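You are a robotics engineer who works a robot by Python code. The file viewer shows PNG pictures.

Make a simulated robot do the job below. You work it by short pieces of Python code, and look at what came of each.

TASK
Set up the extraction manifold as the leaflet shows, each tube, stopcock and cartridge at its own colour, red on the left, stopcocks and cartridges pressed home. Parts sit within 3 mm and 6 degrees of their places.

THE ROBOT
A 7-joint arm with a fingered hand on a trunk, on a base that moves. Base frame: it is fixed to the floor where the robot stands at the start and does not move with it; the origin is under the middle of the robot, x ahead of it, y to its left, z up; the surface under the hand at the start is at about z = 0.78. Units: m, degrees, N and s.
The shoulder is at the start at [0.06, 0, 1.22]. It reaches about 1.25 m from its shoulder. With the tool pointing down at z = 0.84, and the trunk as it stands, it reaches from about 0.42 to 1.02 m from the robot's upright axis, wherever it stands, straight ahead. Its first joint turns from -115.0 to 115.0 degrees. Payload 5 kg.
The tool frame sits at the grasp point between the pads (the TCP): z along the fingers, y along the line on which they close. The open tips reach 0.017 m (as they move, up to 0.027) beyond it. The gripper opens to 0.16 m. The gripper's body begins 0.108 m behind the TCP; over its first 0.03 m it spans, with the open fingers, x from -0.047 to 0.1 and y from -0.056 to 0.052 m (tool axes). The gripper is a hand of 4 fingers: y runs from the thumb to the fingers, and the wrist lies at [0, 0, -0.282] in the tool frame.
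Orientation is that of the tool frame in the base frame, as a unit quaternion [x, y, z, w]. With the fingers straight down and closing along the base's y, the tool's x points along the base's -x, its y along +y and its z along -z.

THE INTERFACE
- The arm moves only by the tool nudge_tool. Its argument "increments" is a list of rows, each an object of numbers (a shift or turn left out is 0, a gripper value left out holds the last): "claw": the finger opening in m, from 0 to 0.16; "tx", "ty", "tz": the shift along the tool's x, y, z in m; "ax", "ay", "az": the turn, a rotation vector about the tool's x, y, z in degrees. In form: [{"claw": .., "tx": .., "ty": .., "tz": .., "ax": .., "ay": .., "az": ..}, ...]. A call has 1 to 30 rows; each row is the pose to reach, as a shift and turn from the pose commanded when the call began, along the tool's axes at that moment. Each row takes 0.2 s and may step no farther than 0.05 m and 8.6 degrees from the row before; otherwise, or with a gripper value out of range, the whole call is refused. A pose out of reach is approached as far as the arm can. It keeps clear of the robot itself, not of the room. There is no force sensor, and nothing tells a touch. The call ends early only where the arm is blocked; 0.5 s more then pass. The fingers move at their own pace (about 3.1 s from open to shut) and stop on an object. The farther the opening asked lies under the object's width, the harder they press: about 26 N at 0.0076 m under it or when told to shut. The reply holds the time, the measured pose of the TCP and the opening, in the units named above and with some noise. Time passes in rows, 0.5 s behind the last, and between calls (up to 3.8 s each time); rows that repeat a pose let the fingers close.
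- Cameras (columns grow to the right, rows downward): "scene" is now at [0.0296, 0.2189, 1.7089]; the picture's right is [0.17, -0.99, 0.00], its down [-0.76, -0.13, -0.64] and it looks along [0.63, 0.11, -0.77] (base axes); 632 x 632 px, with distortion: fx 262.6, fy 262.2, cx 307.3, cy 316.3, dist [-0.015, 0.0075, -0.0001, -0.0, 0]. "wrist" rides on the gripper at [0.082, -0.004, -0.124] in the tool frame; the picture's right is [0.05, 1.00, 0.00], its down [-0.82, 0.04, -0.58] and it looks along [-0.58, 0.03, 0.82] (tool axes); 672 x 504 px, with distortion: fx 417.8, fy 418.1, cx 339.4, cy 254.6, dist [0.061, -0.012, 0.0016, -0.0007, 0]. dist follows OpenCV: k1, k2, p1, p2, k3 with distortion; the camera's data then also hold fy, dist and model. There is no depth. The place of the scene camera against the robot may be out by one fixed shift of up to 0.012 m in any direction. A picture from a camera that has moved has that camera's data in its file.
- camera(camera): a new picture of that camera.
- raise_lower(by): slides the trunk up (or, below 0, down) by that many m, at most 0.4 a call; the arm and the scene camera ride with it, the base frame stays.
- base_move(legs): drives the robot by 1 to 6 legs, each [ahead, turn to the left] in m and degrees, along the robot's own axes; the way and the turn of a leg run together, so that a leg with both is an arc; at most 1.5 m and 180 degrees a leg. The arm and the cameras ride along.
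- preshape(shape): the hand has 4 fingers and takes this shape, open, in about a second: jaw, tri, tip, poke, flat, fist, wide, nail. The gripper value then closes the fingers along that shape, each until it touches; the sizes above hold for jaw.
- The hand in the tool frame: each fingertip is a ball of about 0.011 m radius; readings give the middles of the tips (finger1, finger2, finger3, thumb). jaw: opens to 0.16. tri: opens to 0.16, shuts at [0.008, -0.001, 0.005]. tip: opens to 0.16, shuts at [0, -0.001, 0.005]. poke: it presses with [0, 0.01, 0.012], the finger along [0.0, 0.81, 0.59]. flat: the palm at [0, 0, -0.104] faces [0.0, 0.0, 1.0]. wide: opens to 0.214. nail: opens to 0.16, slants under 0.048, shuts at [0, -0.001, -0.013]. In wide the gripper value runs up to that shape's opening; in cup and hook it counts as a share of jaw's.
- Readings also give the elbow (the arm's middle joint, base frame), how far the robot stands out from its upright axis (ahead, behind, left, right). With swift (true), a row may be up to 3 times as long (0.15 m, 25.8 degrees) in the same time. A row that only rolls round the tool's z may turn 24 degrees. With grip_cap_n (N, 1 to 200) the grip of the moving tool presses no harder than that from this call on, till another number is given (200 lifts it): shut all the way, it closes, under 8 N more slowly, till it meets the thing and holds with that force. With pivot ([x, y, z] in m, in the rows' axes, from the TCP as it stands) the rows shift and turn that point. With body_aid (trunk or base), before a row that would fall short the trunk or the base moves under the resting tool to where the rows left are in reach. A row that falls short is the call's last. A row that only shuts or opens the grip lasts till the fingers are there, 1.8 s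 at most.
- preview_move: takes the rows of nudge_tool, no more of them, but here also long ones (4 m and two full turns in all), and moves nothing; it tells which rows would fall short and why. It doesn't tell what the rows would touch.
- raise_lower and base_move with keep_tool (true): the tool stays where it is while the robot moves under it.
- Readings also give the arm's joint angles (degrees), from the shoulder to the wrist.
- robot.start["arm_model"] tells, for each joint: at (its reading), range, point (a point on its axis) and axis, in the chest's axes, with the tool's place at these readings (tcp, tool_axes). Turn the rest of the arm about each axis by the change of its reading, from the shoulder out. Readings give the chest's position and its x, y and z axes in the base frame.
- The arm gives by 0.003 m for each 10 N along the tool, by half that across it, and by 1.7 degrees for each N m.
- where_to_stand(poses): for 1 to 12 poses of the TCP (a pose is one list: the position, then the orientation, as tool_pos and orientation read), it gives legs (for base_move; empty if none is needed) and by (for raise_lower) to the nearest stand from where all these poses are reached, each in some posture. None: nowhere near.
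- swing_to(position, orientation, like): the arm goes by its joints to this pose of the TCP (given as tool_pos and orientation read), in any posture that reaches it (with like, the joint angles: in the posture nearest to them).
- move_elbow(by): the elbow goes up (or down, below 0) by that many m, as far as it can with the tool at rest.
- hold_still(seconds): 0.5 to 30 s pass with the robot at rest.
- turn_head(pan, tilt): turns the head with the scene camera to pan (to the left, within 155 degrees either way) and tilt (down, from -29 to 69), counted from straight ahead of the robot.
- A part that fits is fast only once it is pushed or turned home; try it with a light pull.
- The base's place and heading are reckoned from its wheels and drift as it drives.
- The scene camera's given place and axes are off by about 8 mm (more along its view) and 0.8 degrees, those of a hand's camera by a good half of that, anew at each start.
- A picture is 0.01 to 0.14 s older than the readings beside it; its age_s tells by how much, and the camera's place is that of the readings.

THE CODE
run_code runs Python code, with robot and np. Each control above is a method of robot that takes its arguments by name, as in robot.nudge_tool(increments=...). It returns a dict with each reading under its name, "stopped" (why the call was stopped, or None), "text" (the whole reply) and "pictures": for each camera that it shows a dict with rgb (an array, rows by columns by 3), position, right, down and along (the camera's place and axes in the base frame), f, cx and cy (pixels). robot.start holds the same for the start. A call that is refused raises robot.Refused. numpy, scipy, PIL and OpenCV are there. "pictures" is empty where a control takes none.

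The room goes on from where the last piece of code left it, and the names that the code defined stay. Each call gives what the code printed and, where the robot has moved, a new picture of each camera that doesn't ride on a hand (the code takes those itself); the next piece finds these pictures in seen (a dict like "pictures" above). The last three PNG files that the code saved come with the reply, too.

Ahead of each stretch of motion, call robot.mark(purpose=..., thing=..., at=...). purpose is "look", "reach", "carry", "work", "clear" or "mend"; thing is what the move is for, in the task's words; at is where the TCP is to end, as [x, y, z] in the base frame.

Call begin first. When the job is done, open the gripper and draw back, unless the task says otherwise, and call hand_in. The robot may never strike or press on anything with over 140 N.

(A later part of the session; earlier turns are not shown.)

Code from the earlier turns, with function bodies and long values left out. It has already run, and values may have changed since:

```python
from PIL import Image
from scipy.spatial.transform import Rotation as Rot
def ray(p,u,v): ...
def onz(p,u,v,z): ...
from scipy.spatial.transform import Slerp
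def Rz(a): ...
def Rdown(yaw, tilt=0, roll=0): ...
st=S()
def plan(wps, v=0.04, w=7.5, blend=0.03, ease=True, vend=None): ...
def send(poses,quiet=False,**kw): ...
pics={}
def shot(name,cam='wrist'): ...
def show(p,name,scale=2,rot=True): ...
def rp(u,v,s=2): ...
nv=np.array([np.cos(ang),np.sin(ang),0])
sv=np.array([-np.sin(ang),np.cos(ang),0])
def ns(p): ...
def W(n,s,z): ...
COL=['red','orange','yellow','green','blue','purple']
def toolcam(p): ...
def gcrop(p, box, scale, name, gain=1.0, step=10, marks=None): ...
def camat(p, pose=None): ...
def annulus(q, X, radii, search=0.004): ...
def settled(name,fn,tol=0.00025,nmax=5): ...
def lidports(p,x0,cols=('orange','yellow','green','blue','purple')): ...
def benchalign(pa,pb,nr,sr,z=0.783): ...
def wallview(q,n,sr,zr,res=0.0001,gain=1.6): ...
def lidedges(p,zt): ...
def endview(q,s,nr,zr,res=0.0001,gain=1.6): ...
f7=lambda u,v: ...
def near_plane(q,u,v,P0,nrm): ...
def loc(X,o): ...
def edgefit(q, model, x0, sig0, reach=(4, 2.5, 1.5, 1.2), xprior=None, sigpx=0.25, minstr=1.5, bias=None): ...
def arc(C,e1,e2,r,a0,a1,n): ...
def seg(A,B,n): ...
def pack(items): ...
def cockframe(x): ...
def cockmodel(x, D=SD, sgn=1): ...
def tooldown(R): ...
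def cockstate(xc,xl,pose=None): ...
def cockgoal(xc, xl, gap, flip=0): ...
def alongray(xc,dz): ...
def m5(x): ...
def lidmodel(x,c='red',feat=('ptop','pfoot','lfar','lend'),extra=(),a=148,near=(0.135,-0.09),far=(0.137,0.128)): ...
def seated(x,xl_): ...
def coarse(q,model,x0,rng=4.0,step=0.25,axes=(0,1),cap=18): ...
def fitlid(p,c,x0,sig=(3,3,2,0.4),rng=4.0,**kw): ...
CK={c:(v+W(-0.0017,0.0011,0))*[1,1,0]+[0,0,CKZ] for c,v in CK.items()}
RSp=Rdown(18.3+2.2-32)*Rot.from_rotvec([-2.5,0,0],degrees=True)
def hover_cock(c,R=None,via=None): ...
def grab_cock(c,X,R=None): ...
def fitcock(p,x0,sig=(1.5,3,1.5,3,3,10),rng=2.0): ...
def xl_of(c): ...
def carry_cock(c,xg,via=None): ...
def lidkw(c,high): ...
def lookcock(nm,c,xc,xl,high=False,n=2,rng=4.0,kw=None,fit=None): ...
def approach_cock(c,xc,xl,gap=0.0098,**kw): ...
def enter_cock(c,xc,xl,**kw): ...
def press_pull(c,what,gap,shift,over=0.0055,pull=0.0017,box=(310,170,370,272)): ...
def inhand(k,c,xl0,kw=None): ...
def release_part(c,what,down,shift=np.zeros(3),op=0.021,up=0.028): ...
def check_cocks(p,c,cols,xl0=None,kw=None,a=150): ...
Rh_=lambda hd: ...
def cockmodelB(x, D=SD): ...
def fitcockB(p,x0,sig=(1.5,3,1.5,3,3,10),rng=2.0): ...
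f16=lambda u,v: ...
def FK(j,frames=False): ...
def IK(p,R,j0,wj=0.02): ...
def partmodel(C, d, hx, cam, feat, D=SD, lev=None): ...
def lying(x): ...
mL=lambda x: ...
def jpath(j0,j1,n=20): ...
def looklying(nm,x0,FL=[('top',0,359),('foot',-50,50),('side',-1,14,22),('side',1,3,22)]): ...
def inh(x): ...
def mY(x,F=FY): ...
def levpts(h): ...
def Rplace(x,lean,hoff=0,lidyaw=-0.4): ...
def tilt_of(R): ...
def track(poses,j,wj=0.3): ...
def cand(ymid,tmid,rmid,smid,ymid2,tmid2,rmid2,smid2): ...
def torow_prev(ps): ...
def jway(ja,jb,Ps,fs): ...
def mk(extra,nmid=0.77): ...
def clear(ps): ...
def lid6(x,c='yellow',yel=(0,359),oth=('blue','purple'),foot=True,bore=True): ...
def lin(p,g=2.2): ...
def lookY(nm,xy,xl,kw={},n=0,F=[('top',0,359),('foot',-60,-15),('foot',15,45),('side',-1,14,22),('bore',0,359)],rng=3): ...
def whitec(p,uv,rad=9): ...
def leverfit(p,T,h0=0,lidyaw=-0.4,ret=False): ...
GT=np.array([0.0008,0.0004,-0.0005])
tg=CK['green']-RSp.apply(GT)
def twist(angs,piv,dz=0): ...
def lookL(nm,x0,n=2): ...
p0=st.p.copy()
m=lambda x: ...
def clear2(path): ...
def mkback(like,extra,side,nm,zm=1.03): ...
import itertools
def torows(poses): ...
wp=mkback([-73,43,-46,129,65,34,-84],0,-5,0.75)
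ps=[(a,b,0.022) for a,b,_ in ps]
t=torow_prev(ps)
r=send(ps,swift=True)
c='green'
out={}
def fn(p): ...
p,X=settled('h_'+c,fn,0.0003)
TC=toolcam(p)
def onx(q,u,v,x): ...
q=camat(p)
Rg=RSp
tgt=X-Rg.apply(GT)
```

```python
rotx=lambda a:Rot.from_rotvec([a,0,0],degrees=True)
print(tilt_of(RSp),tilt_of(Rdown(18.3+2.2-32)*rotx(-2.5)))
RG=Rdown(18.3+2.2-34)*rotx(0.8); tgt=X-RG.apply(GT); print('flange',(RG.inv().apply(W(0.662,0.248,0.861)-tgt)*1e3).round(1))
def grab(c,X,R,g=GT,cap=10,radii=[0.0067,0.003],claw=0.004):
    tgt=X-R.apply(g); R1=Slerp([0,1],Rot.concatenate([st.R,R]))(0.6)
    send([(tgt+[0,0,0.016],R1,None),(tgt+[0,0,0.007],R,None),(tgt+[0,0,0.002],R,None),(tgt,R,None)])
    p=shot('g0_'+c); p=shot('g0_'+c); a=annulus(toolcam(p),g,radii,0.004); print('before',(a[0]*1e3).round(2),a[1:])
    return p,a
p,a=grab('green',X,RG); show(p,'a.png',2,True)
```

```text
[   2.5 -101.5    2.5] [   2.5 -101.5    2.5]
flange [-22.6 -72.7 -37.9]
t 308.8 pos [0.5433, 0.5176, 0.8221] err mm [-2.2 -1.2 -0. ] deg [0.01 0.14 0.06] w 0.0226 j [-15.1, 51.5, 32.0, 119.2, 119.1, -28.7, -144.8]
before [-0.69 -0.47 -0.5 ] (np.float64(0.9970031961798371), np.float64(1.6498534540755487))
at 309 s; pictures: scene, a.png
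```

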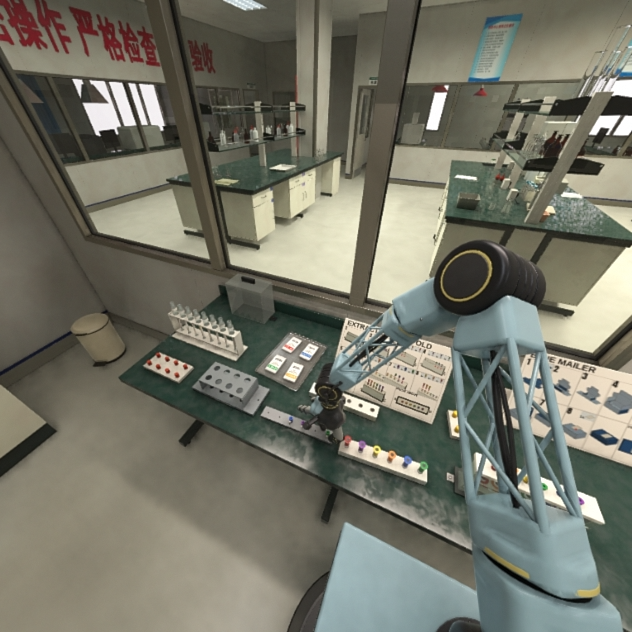

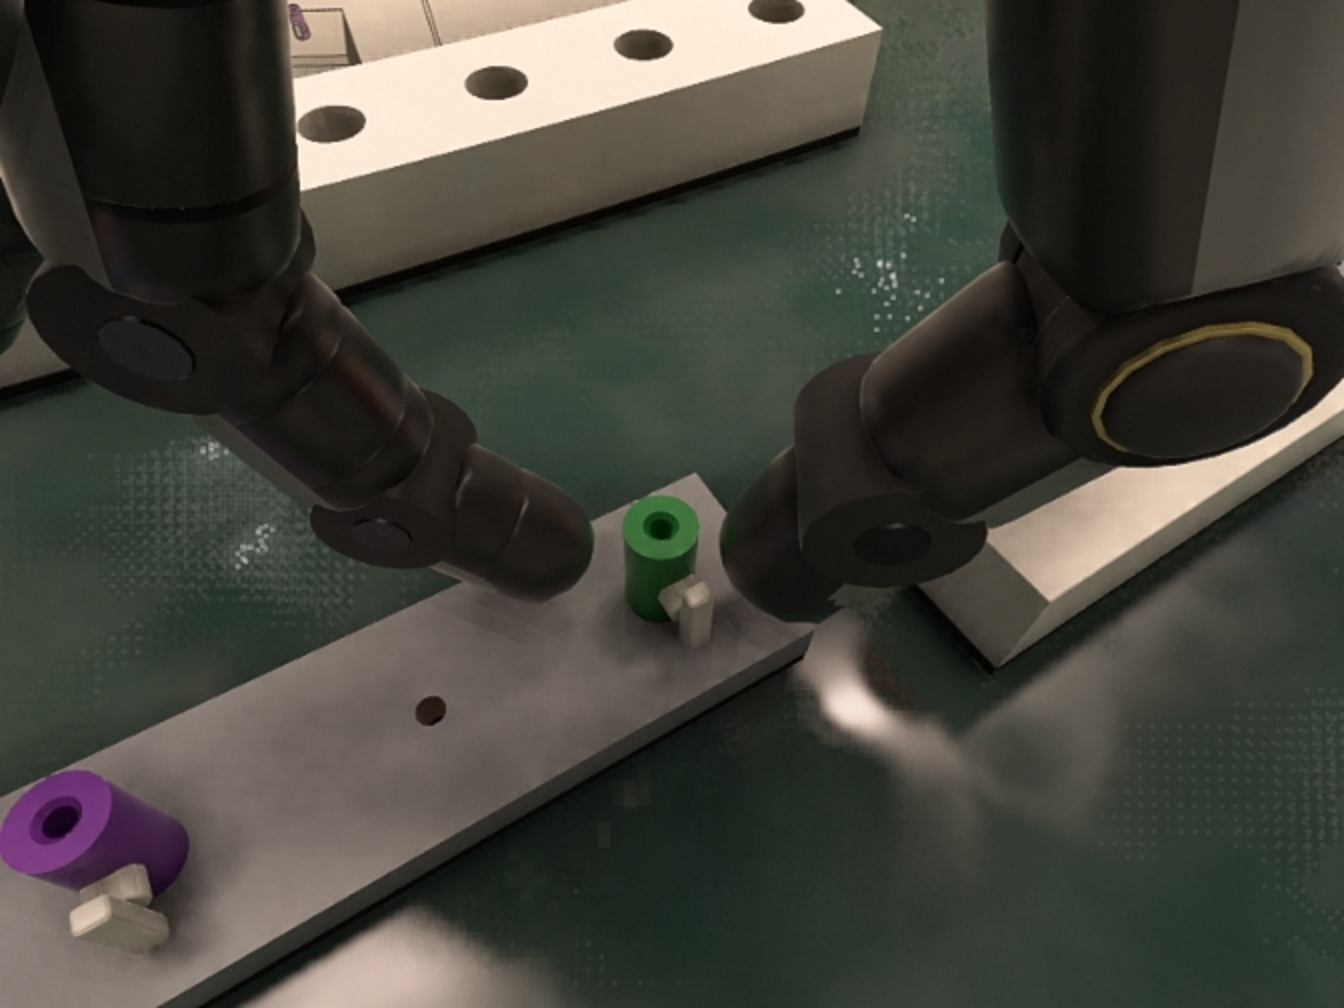

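```python
def pinch(c,a,g=GT,cap=10,claw=0.004,mid=0.019):
    e=(a[0]-g)*[1,1,0]; p1=st.p+st.R.apply(e)
    r=send([(p1,st.R,mid),(p1,st.R,claw)],grip_cap_n=cap); print(r['fingertips'])
    shot('g1_'+c); return shot('g1_'+c)
p=pinch('green',a)
def fitcockL(p,x0,sig=(1.5,3,1.5,3,3,10),rng=2.0):
    TC=toolcam(lin(p)); y=coarse(toolcam(p),cockmodel,x0,rng,0.2)
    return edgefit(TC,cockmodel,y,sig,reach=(2.5,1.5,1.2),xprior=np.r_[x0[0],y[1],x0[2:]],minstr=0.3)
xg,inf,uv,sd=fitcock(p,np.array([0.8,1,-1.5,3,-0.3,-32])); print(xg.round(2),inf,sd.round(2))
Image.fromarray(np.hstack([gcrop(p,(305,170,375,270),9,None,1.8),gcrop(p,(305,170,375,270),9,None,1.8,marks=uv)])).save('a.png')
```

```text
t 310.4 pos [0.5455, 0.519, 0.8225] err mm [-1.2  1.4  0.4] deg [-0.01  0.02  0.06] w 0.0094 j [-15.0, 51.5, 32.0, 119.3, 119.1, -28.6, -144.8]
[[0.0304, 0.1104, -0.0034], [-0.0006, 0.0138, 0.0054], [-0.0301, 0.1087, -0.0017], [0.0, -0.0169, 0.004]]
[ -0.1    0.46  -0.88   2.46   1.33 -28.6 ] {'far': 0.01, 'near': -0.03, 'csk': -0.16, 'bore': 0.15, 'side': -0.09, 'foot': -0.05, 'levL': -0.48, 'levR': 0.16, 'levB': 0.92} [0.16 0.03 0.25 0.13 0.13 0.24]
at 310 s; pictures: scene, a.png
```

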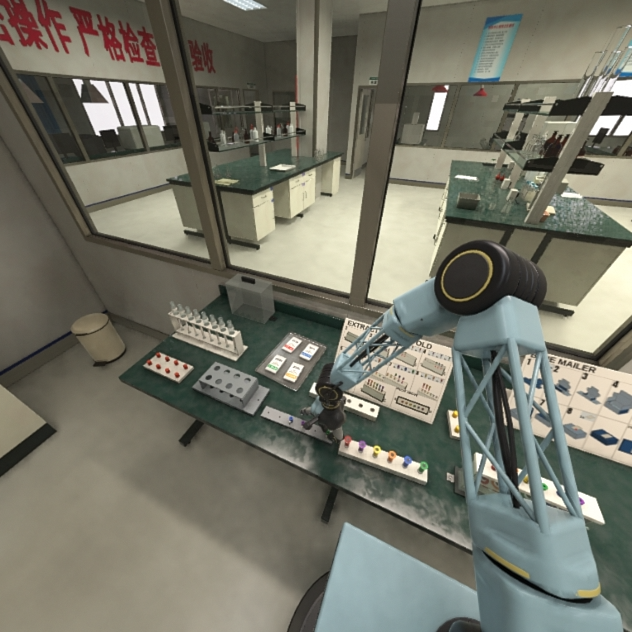

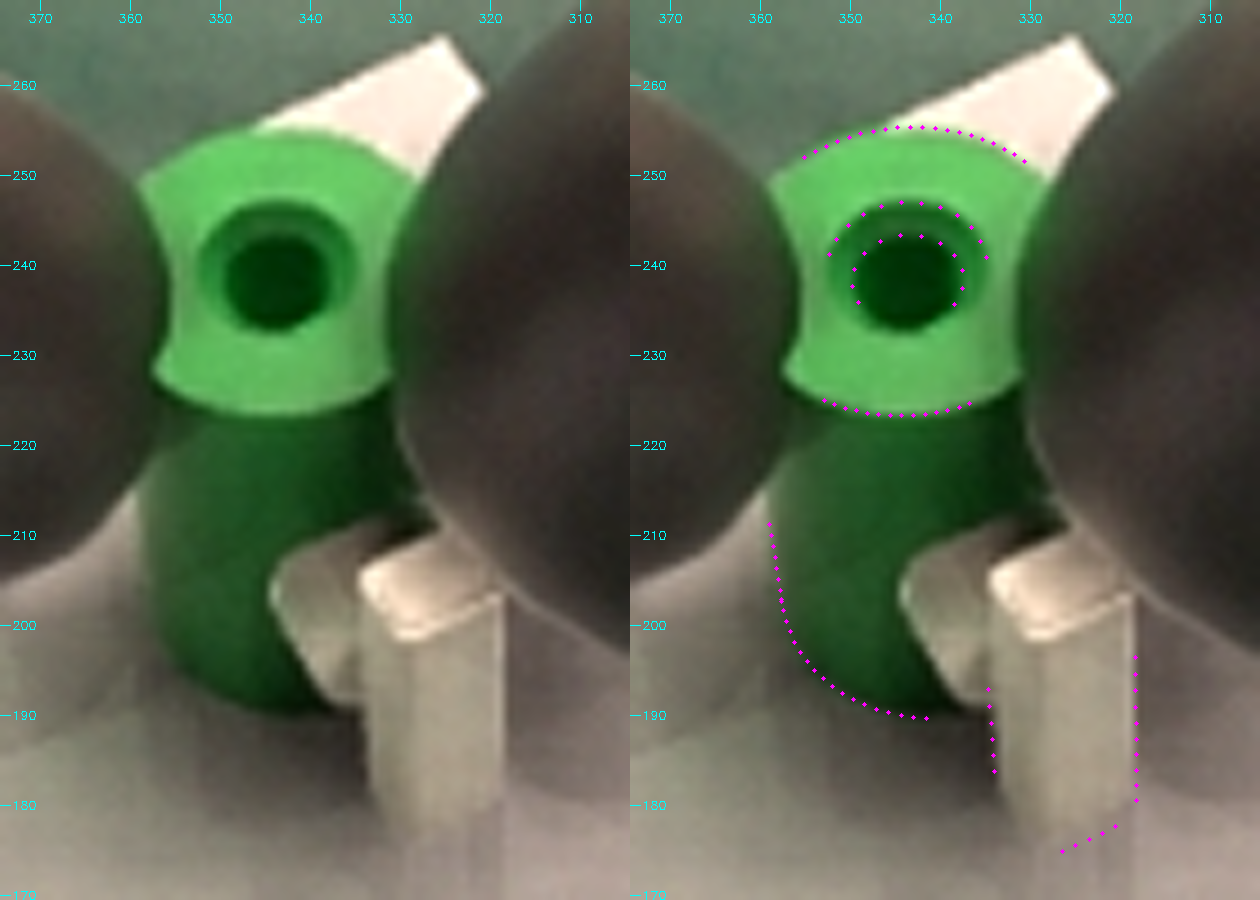

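```python
def carry2(c,xg,up=0.022,gap=0.0165):
    xe=xg.copy(); xe[3]=max(xe[3],3.0); xe[4]=0.0
    hov,Rh=cockgoal(xe,xl_of(c),gap)
    p0=st.p.copy(); R0_=st.R
    wps=[(p0+[0,0,0.018],R0_,None,0.012),(p0+W(0.002,0,up+0.02),R0_,None,0.03),(p0+W(0.006,-0.04,0.105),R0_,None),(W(0.708,-0.06,1.012),Rh,None),(hov*[1,1,0]+[0,0,1.010],Rh,None),(hov,Rh,None,0.012)]
    ps=plan(wps,v=0.046,blend=0.025); t=torow_prev(ps[:30]); print(len(ps),t)
    return xe,hov,ps,t
xe,hov,ps,t=carry2('green',xg,0.035)
if t.startswith('every'):
    robot.mark(purpose='carry',thing='green stopcock',at=list(hov-[0,0,0.0165]))
    r=send(ps); print(r['fingertips'],ns(np.array(r['elbow'])))
    print(lidkw('green',True))
    xc1,xl1,uvl=lookcock('p1_green','green',xe,xl_of('green'),True); gcrop(pics['p1_green'],(150,20,672,400),2,'b.png',1.0,step=20,marks=uvl)
```

```text
21 would fall short: row 14, 15, 16, 17, 18, 19, 20, 21 (row 14: joint 7 at its end (1 is at the shoulder); short by 0.041 m and 0.0 degrees; another posture of the arm reaches the last pose; with body_aid the robot looks for a place from which the rows are in reach)
at 310 s; pictures: scene
```

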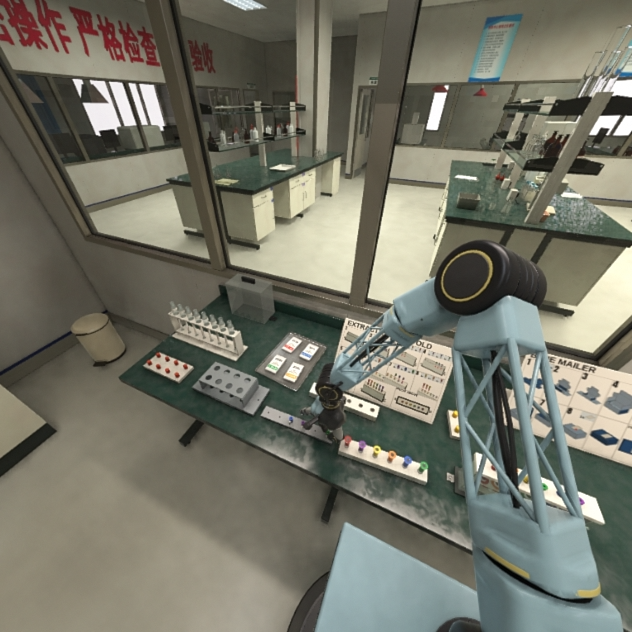

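```python
jc=np.array(st.last['joint angles']); hov,Rh=cockgoal(xe,xl_of('green'),0.0165)
for P1 in (st.p+W(0,-0.02,0.13),st.p+W(0,-0.08,0.17)):
  ja,_=IK(P1,st.R,jc)
  for like in ([10,30,0,130,0,30,-100],[-10,35,-30,130,50,35,-130],[20,35,20,130,-30,35,-60]):
    jb,e=IK(hov+[0,0,0.05],Rh,np.array(like,float)); pa=jpath(ja,jb,30); print(ja.round().astype(int).tolist(),jb.round().astype(int).tolist(),clear(pa),'min z',min(x[0][2] for x in pa).round(3),'n',max(x[0]@nv for x in pa).round(2),'tilt',max(tilt_of(x[1])[0] for x in pa))
p0=st.p.copy()
for lean in (10,18,26,34):
    Rm=Rot.from_rotvec(-sv*lean,degrees=True)*Rh
    wps=[(p0+[0,0,0.018],st.R,None,0.012),(p0+W(0.002,0,0.055),st.R,None,0.03),(p0+W(0.02,-0.06,0.125),Slerp([0,1],Rot.concatenate([st.R,Rm]))(0.6),None),(W(0.73,0.10,0.99),Rm,None),(W(0.73,-0.05,1.015),Rm,None),(hov*[1,1,0]+[0,0,1.010],Rh,None),(hov,Rh,None,0.012)]
    ps=plan(wps,v=0.046,blend=0.025); J=track(ps,jc); print(lean,len(ps),J[-1].round(),torow_prev(ps)[:100])
```

```text
Traceback (most recent call last):
  File "code198", line 6, in <module>
    jb,e=IK(hov+[0,0,0.05],Rh,np.array(like,float)); pa=jpath(ja,jb,30); print(ja.round().astype(int).tolist(),jb.round().astype(int).tolist(),clear(pa),'min z',min(x[0][2] for x in pa).round(3),'n',max(x[0]@nv for x in pa).round(2),'tilt',max(tilt_of(x[1])[0] for x in pa))
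                                                                                                                                               ~~~~~^^^^
  File "code171", line 4, in clear
    for P,R,_ in ps:
        ^^^^^
ValueError: too many values to unpack (expected 3)
at 310 s; pictures: none, as the robot has not moved
```

```python
cl3=lambda pa:{k:float(v) for k,v in clear([x[:3] for x in pa]).items()}
for P1 in (st.p+W(0,-0.02,0.13),st.p+W(0,-0.08,0.17)):
  ja,_=IK(P1,st.R,jc)
  for like in ([10,30,0,130,0,30,-100],[-10,35,-30,130,50,35,-130],[20,35,20,130,-30,35,-60]):
    jb,e=IK(hov+[0,0,0.05],Rh,np.array(like,float)); pa=jpath(ja,jb,30); print(ja.round().astype(int).tolist(),jb.round().astype(int).tolist(),cl3(pa),'min z',min(x[0][2] for x in pa).round(3),'n',max(x[0]@nv for x in pa).round(2),'tilt',max(tilt_of(x[1])[0] for x in pa))
p0=st.p.copy()
for lean in (10,18,26,34):
    Rm=Rot.from_rotvec(-sv*lean,degrees=True)*Rh
    wps=[(p0+[0,0,0.018],st.R,None,0.012),(p0+W(0.002,0,0.055),st.R,None,0.03),(p0+W(0.02,-0.06,0.125),Slerp([0,1],Rot.concatenate([st.R,Rm]))(0.6),None),(W(0.73,0.10,0.99),Rm,None),(W(0.73,-0.05,1.015),Rm,None),(hov*[1,1,0]+[0,0,1.010],Rh,None),(hov,Rh,None,0.012)]
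    ps=plan(wps,v=0.046,blend=0.025); J=track(ps,jc); print(lean,len(ps),J[-1].round(),torow_prev(ps)[:100])
```

```text
[-3, 40, 45, 123, 132, -38, -157] [24, 21, -6, 126, 10, 33, -99] {'lid': 0.073, 'cart': 0.072, 'leaf': -0.047} min z 0.951 n 0.91 tilt 28.1
[-3, 40, 45, 123, 132, -38, -157] [-10, 28, -46, 126, 36, 40, -124] {'lid': 0.062, 'cart': 0.062, 'leaf': -0.045} min z 0.923 n 0.89 tilt 21.5
[-3, 40, 45, 123, 132, -38, -157] [50, 22, 24, 126, -11, 34, -80] {'lid': 0.076, 'cart': 0.076, 'leaf': -0.041} min z 0.952 n 0.92 tilt 33.2
[7, 34, 50, 127, 136, -39, -164] [24, 21, -6, 126, 10, 33, -99] {'lid': 0.075, 'cart': 0.105, 'leaf': -0.032} min z 0.988 n 0.9 tilt 28.9
[7, 34, 50, 127, 136, -39, -164] [-10, 28, -46, 126, 36, 40, -124] {'lid': 0.062, 'cart': 0.096, 'leaf': -0.031} min z 0.952 n 0.88 tilt 22.3
[7, 34, 50, 127, 136, -39, -164] [50, 22, 24, 126, -11, 34, -80] {'lid': 0.078, 'cart': 0.107, 'leaf': -0.026} min z 0.992 n 0.91 tilt 33.8
10 21 [  22.   26.   -8.  127.   14.   28. -104.    0.] would fall short: row 14, 15, 16, 17, 18, 19, 20, 21 (row 14: joint 7 at its end (1 is at the should
18 21 [  15.   27.  -16.  127.   21.   29. -110.    0.] every row is in reach
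26 21 [  10.   27.  -22.  127.   27.   30. -115.    0.] would fall short: row 10, 11, 12, 13, 14 (row 10: joint 4 at its end (1 is at the shoulder); short b
34 22 [  22.   26.   -8.  127.   14.   28. -104.    0.] would fall short: row 9, 10, 11, 12, 13, 14, 15, 16, 17, 18 (row 9: joint 4 at its end (1 is at the
at 310 s; pictures: scene
```

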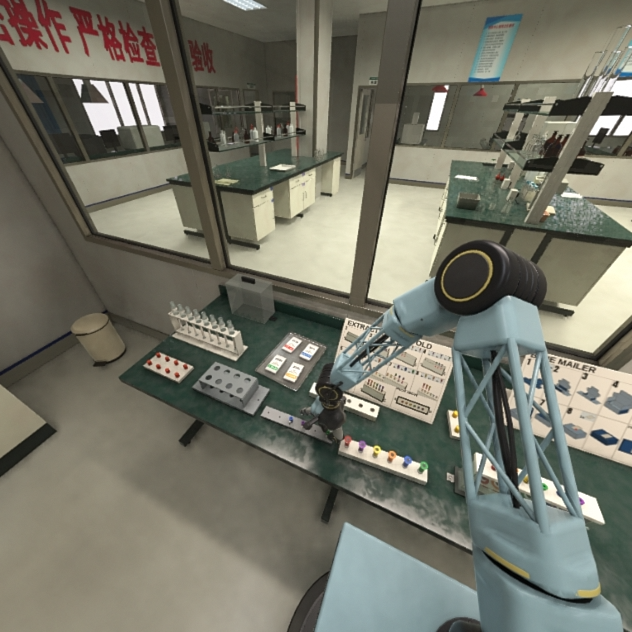

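```python
lean=18; Rm=Rot.from_rotvec(-sv*lean,degrees=True)*Rh
wps=[(p0+[0,0,0.018],st.R,None,0.012),(p0+W(0.002,0,0.055),st.R,None,0.03),(p0+W(0.02,-0.06,0.125),Slerp([0,1],Rot.concatenate([st.R,Rm]))(0.6),None),(W(0.73,0.10,0.99),Rm,None),(W(0.73,-0.05,1.015),Rm,None),(hov*[1,1,0]+[0,0,1.012],Rh,None),(hov,Rh,None,0.012)]
ps=plan(wps,v=0.046,blend=0.025); t=torow_prev(ps); print(cl3(ps),t); assert t.startswith('every')
robot.mark(purpose='carry',thing='green stopcock',at=list(hov-[0,0,0.0165]))
r=send(ps); print(r['fingertips'],ns(np.array(r['elbow'])))
print(lidkw('green',True))
xc1,xl1,uvl=lookcock('p1_green','green',xe,xl_of('green'),True); gcrop(pics['p1_green'],(150,20,672,400),2,'b.png',1.0,step=20,marks=uvl)
```

```text
{'lid': 0.028, 'cart': 0.042, 'leaf': 0.116} every row is in reach
t 315.5 pos [0.7598, -0.0383, 0.9785] err mm [-1.2 -1.8  0.1] deg [-0.13 -0.04 -0.34] w 0.0088 j [2.6, 29.2, -31.2, 127.3, 34.6, 32.0, -122.2]
[[0.0299, 0.1004, 0.0032], [-0.0006, 0.0138, 0.0054], [-0.0298, 0.0981, 0.0035], [0.0, -0.0169, 0.004]] [ 0.5409 -0.0753  1.638 ]
{'feat': ['pfoot', 'ptop', 'pbore', 'wide'], 'extra': [('orange', 0, 222, 275), ('yellow', 0, 222, 275)], 'near': (0.05095000000000001, -0.135), 'far': (0.137, 0.12)}
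lid [712.07, -271.5, 940.22, -0.13] {'ptop': 0.0, 'pfoot': -0.05, 'pbore': -0.01, 'lnear': 0.03, 'orange0': -0.02, 'yellow0': 0.07}
part [-0.71, 0.8, -0.65, 3.7, 0.61, -28.79] {'far': -0.01, 'near': -0.01, 'csk': -0.12, 'bore': 0.1, 'side': 0.02, 'foot': -0.01, 'levL': -0.98, 'levR': 0.22, 'levB': -0.1}
top [-0.1 -1.8 38.9] foot [-0.4 -1.9 15.1] tip [-0.5 -2.   8.1] handle -0.2
at 316 s; pictures: scene, a.png, b.png
```

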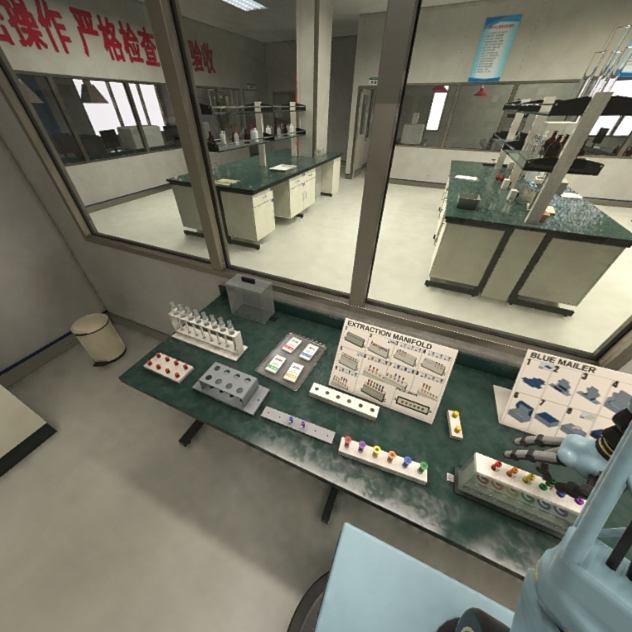

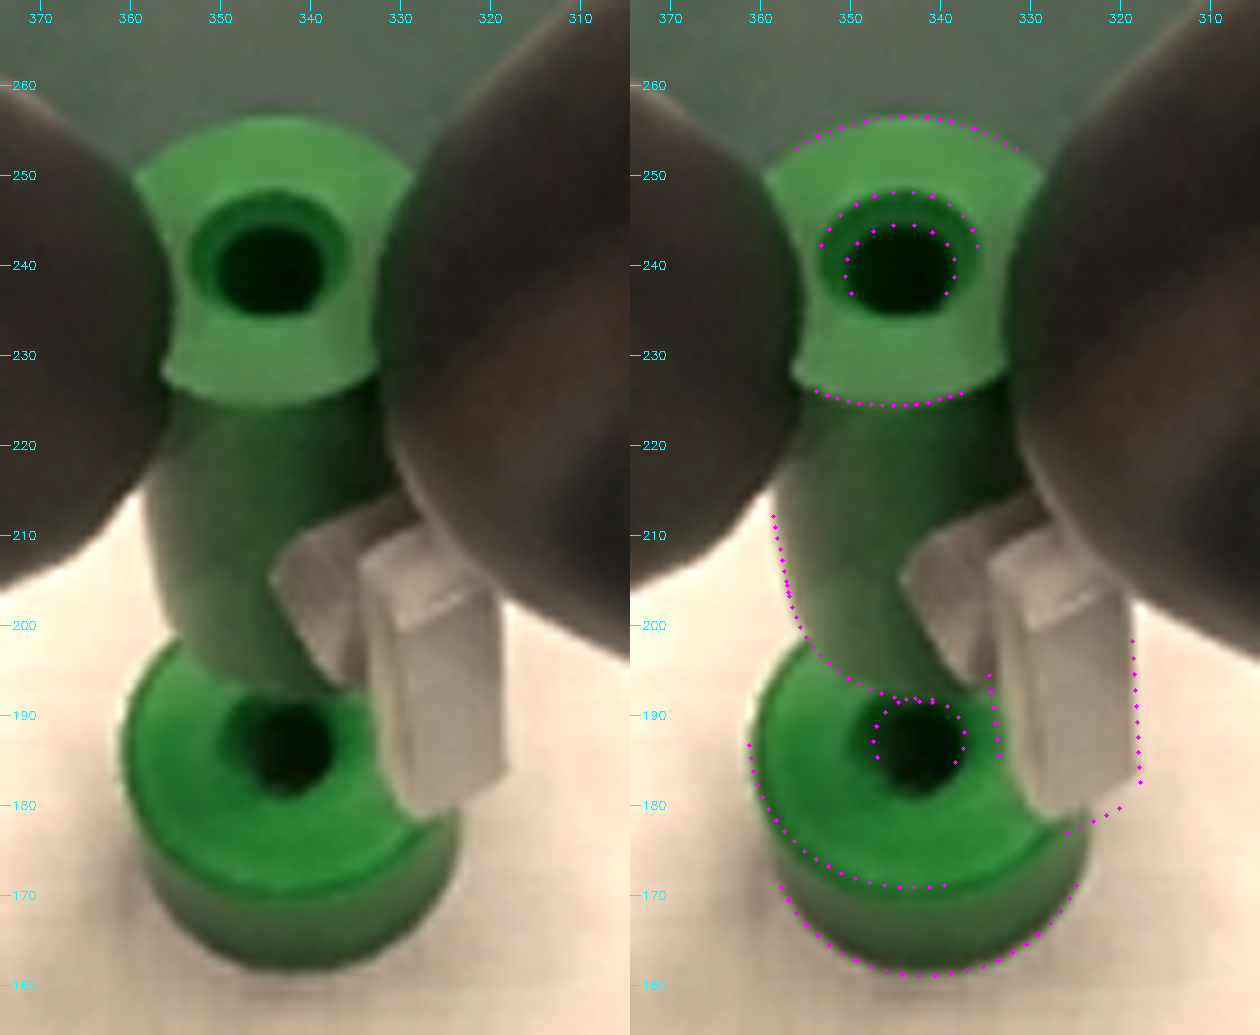

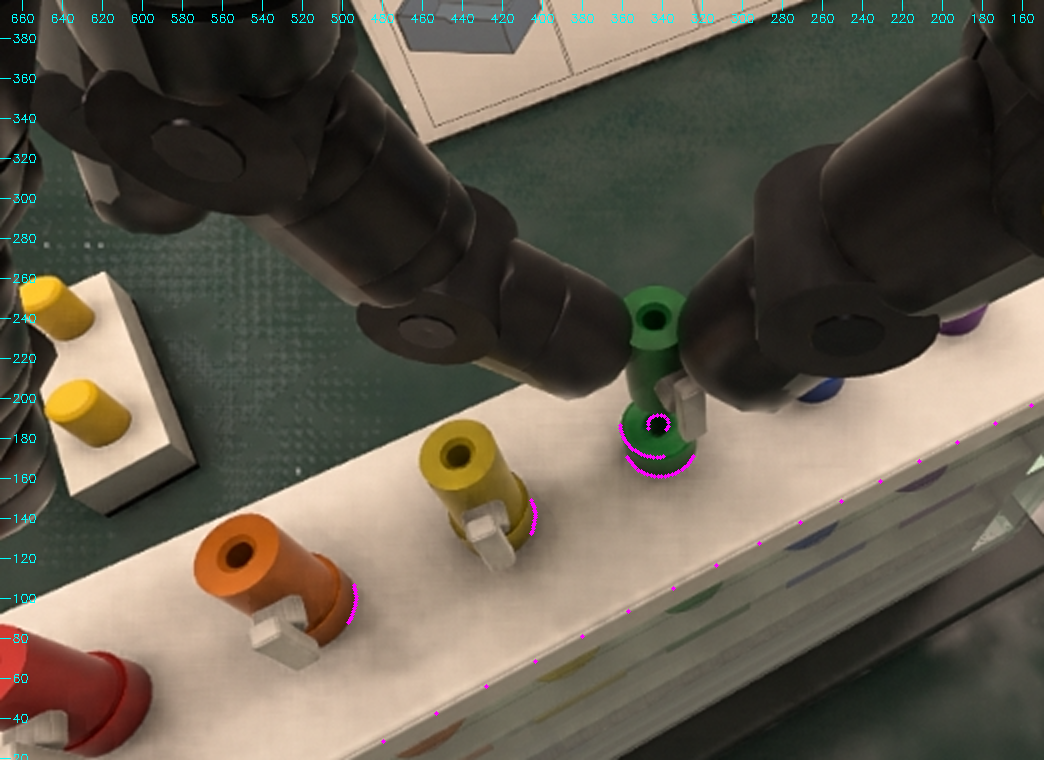

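```python
p=pics['p1_green']; M=[]
for k,h0 in [('yellow',-4),('orange',1)]:
    Cc=W(*(xl1[:3]*1e-3))-Rz(xl1[3]).apply(sv)*(COL.index(k)-3)*0.0381+[0,0,0.0238]
    T_,sc,s_=annulus(camat(p),Cc,[0.00673,0.00308],0.002); x,uv=leverfit(p,T_,h0,xl1[3]); print(k,(ns(T_-Cc)*1e3).round(2),round(sc,3),x.round(2)); M+=list(uv)
gcrop(p,(395,55,585,195),7,'b.png',1.3,marks=M)
xc2,xl2,uvl=approach_cock('green',xc1,xl1)
```

```text
yellow [-0.3 -0.1  0. ] 0.998 [-5.46  4.6  12.86  1.87  2.47]
orange [-0.3 -0.2  0. ] 0.998 [ 2.1   4.6  12.87  1.84  2.2 ]
t 316.4 pos [0.7583, -0.0344, 0.9732] err mm [-2.2  0.4  0.1] deg [0.04 0.03 0.06] w 0.0088 j [4.2, 29.2, -29.4, 127.9, 36.2, 30.8, -124.4]
lid [711.92, -272.66, 940.28, -0.49] {'ptop': -0.07, 'pfoot': -0.03, 'lnear': 0.03, 'orange0': 0.02, 'yellow0': 0.06}
part [-1.02, 0.82, -0.19, 3.42, 0.35, -32.17] {'far': -0.01, 'near': -0.04, 'csk': -0.11, 'bore': 0.09, 'side': -0.11, 'foot': -0.09, 'levL': 0.5, 'levR': -0.3, 'levB': 1.21}
top [ 0.4  1.  33.1] foot [0.6 1.1 9.3] tip [0.6 1.1 2.3] handle 3.7
at 316 s; pictures: scene, b.png, a.png
```

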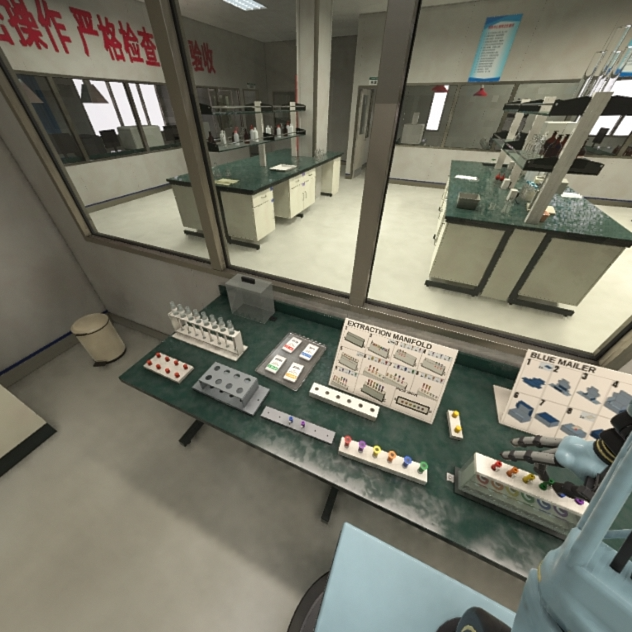

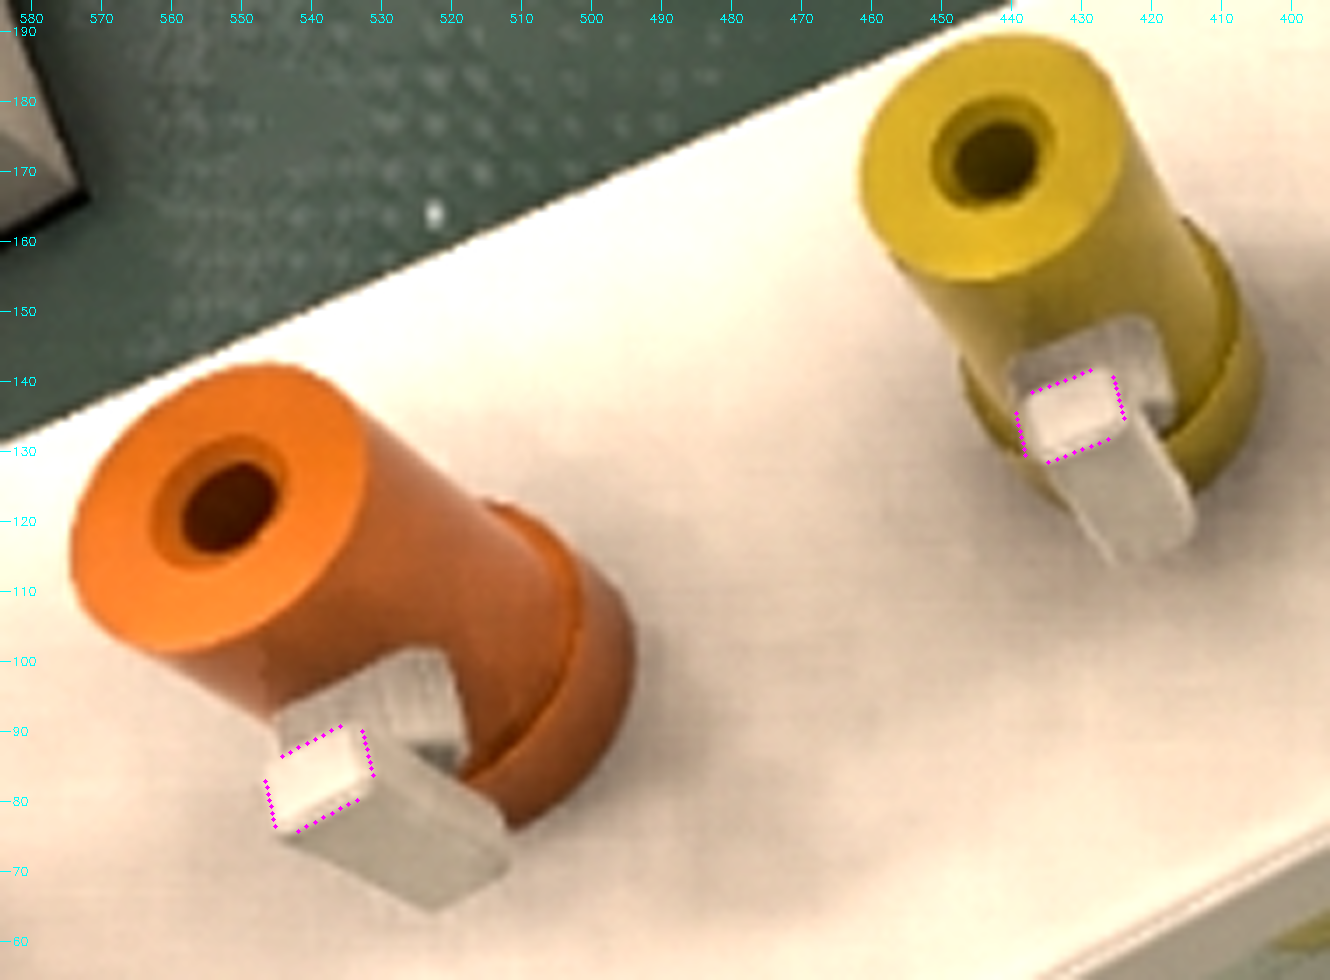

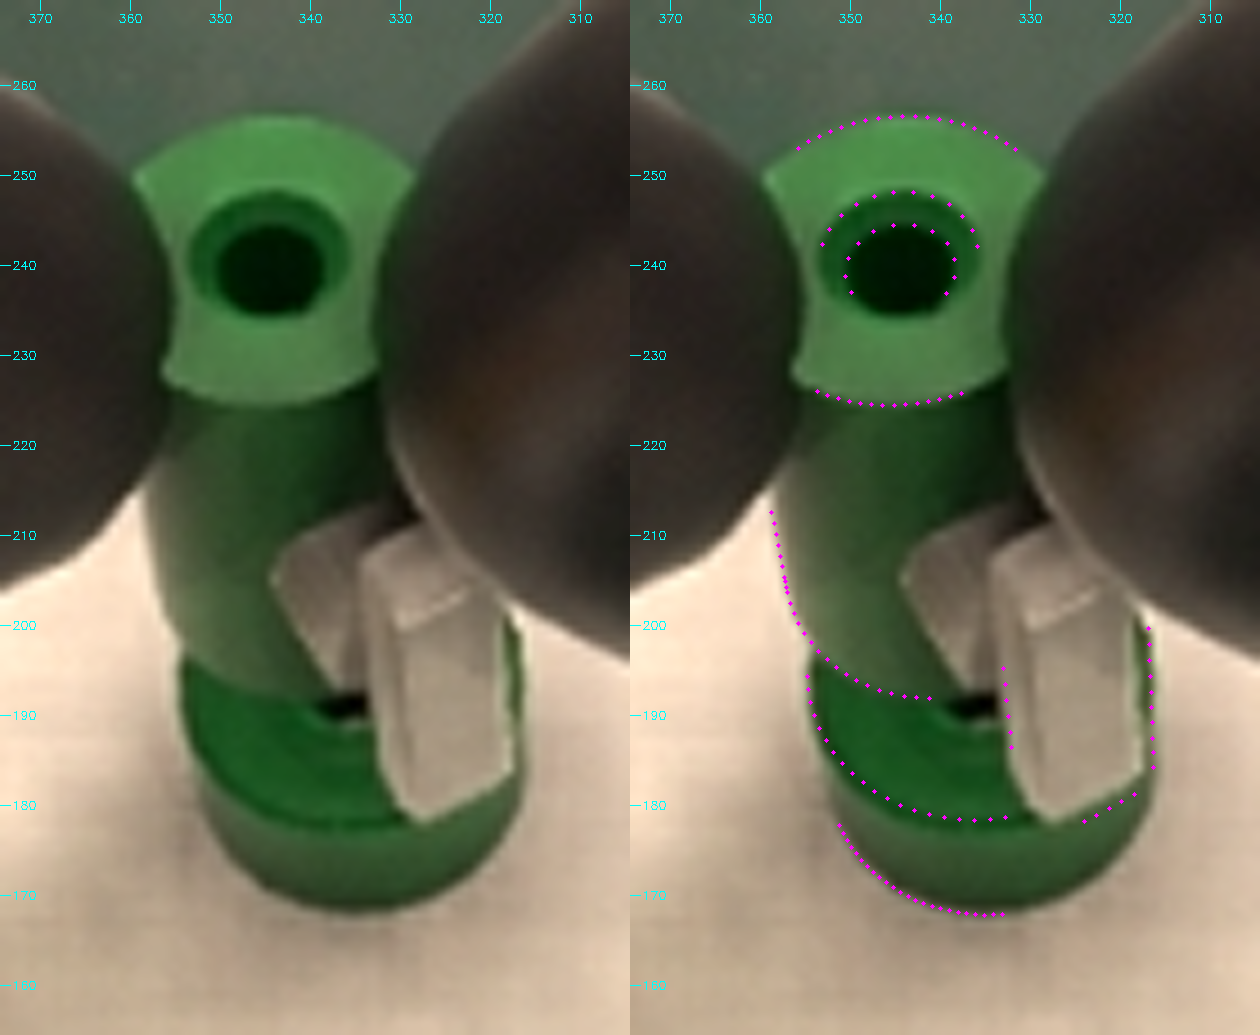

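```python
p=pics['p2_green']
def cockmodelN(x):   # body only, handle angle kept
    P,T,G=cockmodel(x); k=np.array([not g.startswith('lev') for g in G]); return P[k],T[k],[g for g in G if not g.startswith('lev')]
def fitcockN(p,x0,sig=(1.5,3,1.5,3,3,0.01),rng=2.0):
    y=coarse(toolcam(p),cockmodelN,x0,rng,0.2)
    return edgefit(toolcam(lin(p,1.8)),cockmodelN,y,sig,reach=(2.5,1.5,1.2),xprior=np.r_[x0[0],y[1],x0[2:]],minstr=0.3)
xc2=xc1.copy(); xc2[5]=-29.9; xn,inf,_,sd=fitcockN(p,xc2); print(xn.round(2),inf,sd.round(2)); top,foot,tip=cockstate(xn,xl2)
def enter2(c,xc,xl,bias=0.0004,turn=0,to=0.002,**kw):
    top,foot,tip=cockstate(xc,xl); p1=st.p-tip*[1,1,0]+st.R.apply([bias,0,0])*[1,1,0]; dz=foot[2]-to; R1=Rz(turn)*st.R
    send([(p1+[0,0,-dz*f],R1,None) for f in (0.12,0.35,0.7,1.0)])
    return lookcock('p3_'+c,c,xc,xl,**kw)
xc3,xl3,uvl=enter2('green',xn,xl2,turn=-1.2,fit=fitcockN)
```

```text
[ -0.91   0.81  -0.38   3.48   0.55 -29.9 ] {'far': 0.04, 'near': -0.02, 'csk': -0.17, 'bore': 0.04, 'side': -0.0, 'foot': 0.02} [0.17 0.03 0.25 0.14 0.14 0.01]
top [ 0.3  1.1 33.3] foot [0.4 1.1 9.5] tip [0.4 1.2 2.5] handle 1.5
top [ 0.3  1.1 33.3] foot [0.4 1.1 9.5] tip [0.4 1.2 2.5] handle 1.5
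t 317.5 pos [0.76, -0.0359, 0.9659] err mm [-0.   0.1  0.3] deg [-0.06  0.08 -0.  ] w 0.0088 j [4.8, 30.0, -28.8, 128.0, 37.3, 30.0, -124.2]
lid [711.33, -272.54, 940.33, -0.37] {'ptop': 0.7, 'pfoot': -0.1, 'lnear': 0.03, 'orange0': -0.0, 'yellow0': 0.11}
part [-0.98, 0.79, -0.21, 3.51, 2.43, -29.9] {'far': 0.04, 'near': -0.0, 'csk': -0.14, 'bore': -0.01, 'side': -0.11, 'foot': 0.01}
top [ 0.2 -0.1 25.6] foot [-0.4  0.4  1.8] tip [-0.6  0.5 -5.2] handle 0.2
at 318 s; pictures: scene, a.png
```

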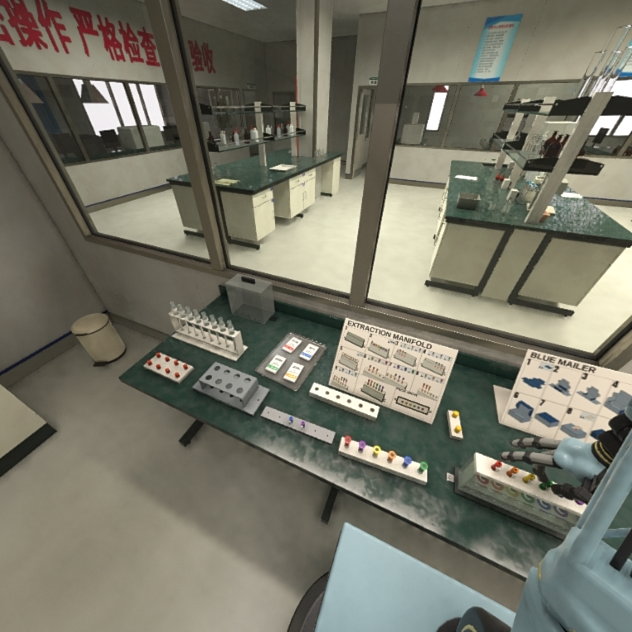

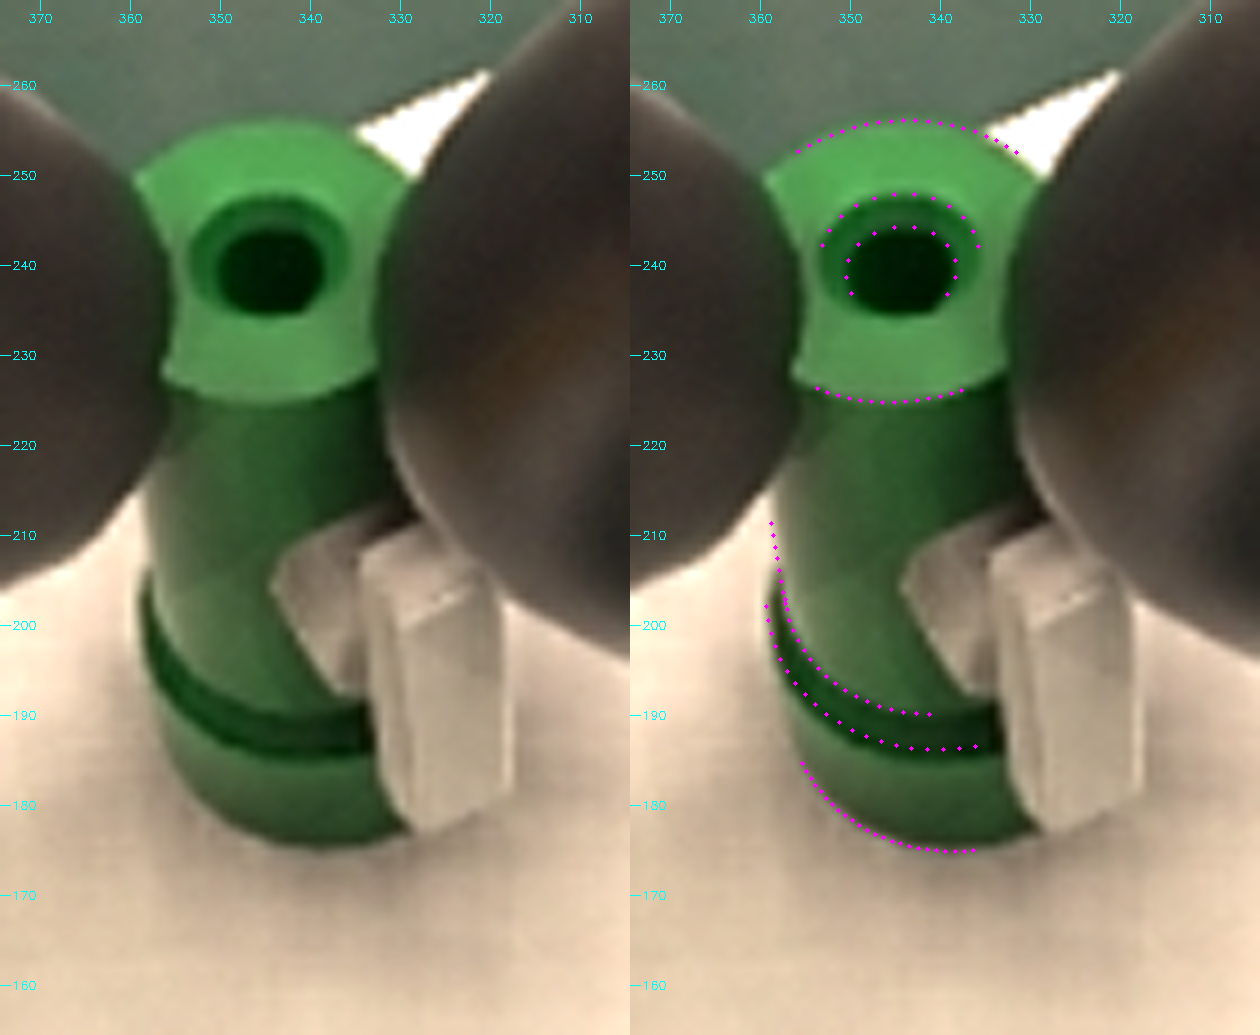

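```python
c='green'; last3='p3_'+c
press_pull(c,'stopcock',0.0022,st.R.apply([0.0007,0,0])*[1,1,0],over=0.0055,pull=0.003)
for k,dz in [('p3_'+c,0),('p4_'+c+'stopcock',-4),('p5_'+c+'stopcock',2)]: inhand(k,c,xl3+[0,0,dz,0])
print(st.last['fingertips'])
```

```text
t 318.8 pos [0.7575, -0.0373, 0.9606] err mm [-1.9 -1.5  2.7] deg [ 0.05  0.07 -0.  ] w 0.0099 j [5.7, 30.3, -28.0, 128.1, 37.9, 29.4, -125.0]
t 319.9 pos [0.7573, -0.0366, 0.9639] err mm [-2.1 -0.8 -2.5] deg [-0.06  0.08 -0.  ] w 0.0089 j [5.4, 29.9, -28.4, 128.3, 37.3, 29.7, -124.4]
p3_green lid [711.3, -272.6, 940.4, -0.4] port in hand [-0.46 -0.94 25.2 ] cmd z 0.9656 read z 0.9659
p4_greenstopcock lid [712.3, -271.3, 937.3, -0.4] port in hand [-1.46  0.9  20.8 ] cmd z 0.9579 read z 0.9606
p5_greenstopcock lid [712.4, -271.7, 943.3, -0.3] port in hand [-1.72  0.52 23.26] cmd z 0.9664 read z 0.9639
[[0.0299, 0.1004, 0.0032], [0.0, 0.0151, 0.0059], [-0.0298, 0.0981, 0.0035], [-0.0006, -0.0158, 0.0034]]
at 320 s; pictures: scene, a.png, b.png
```

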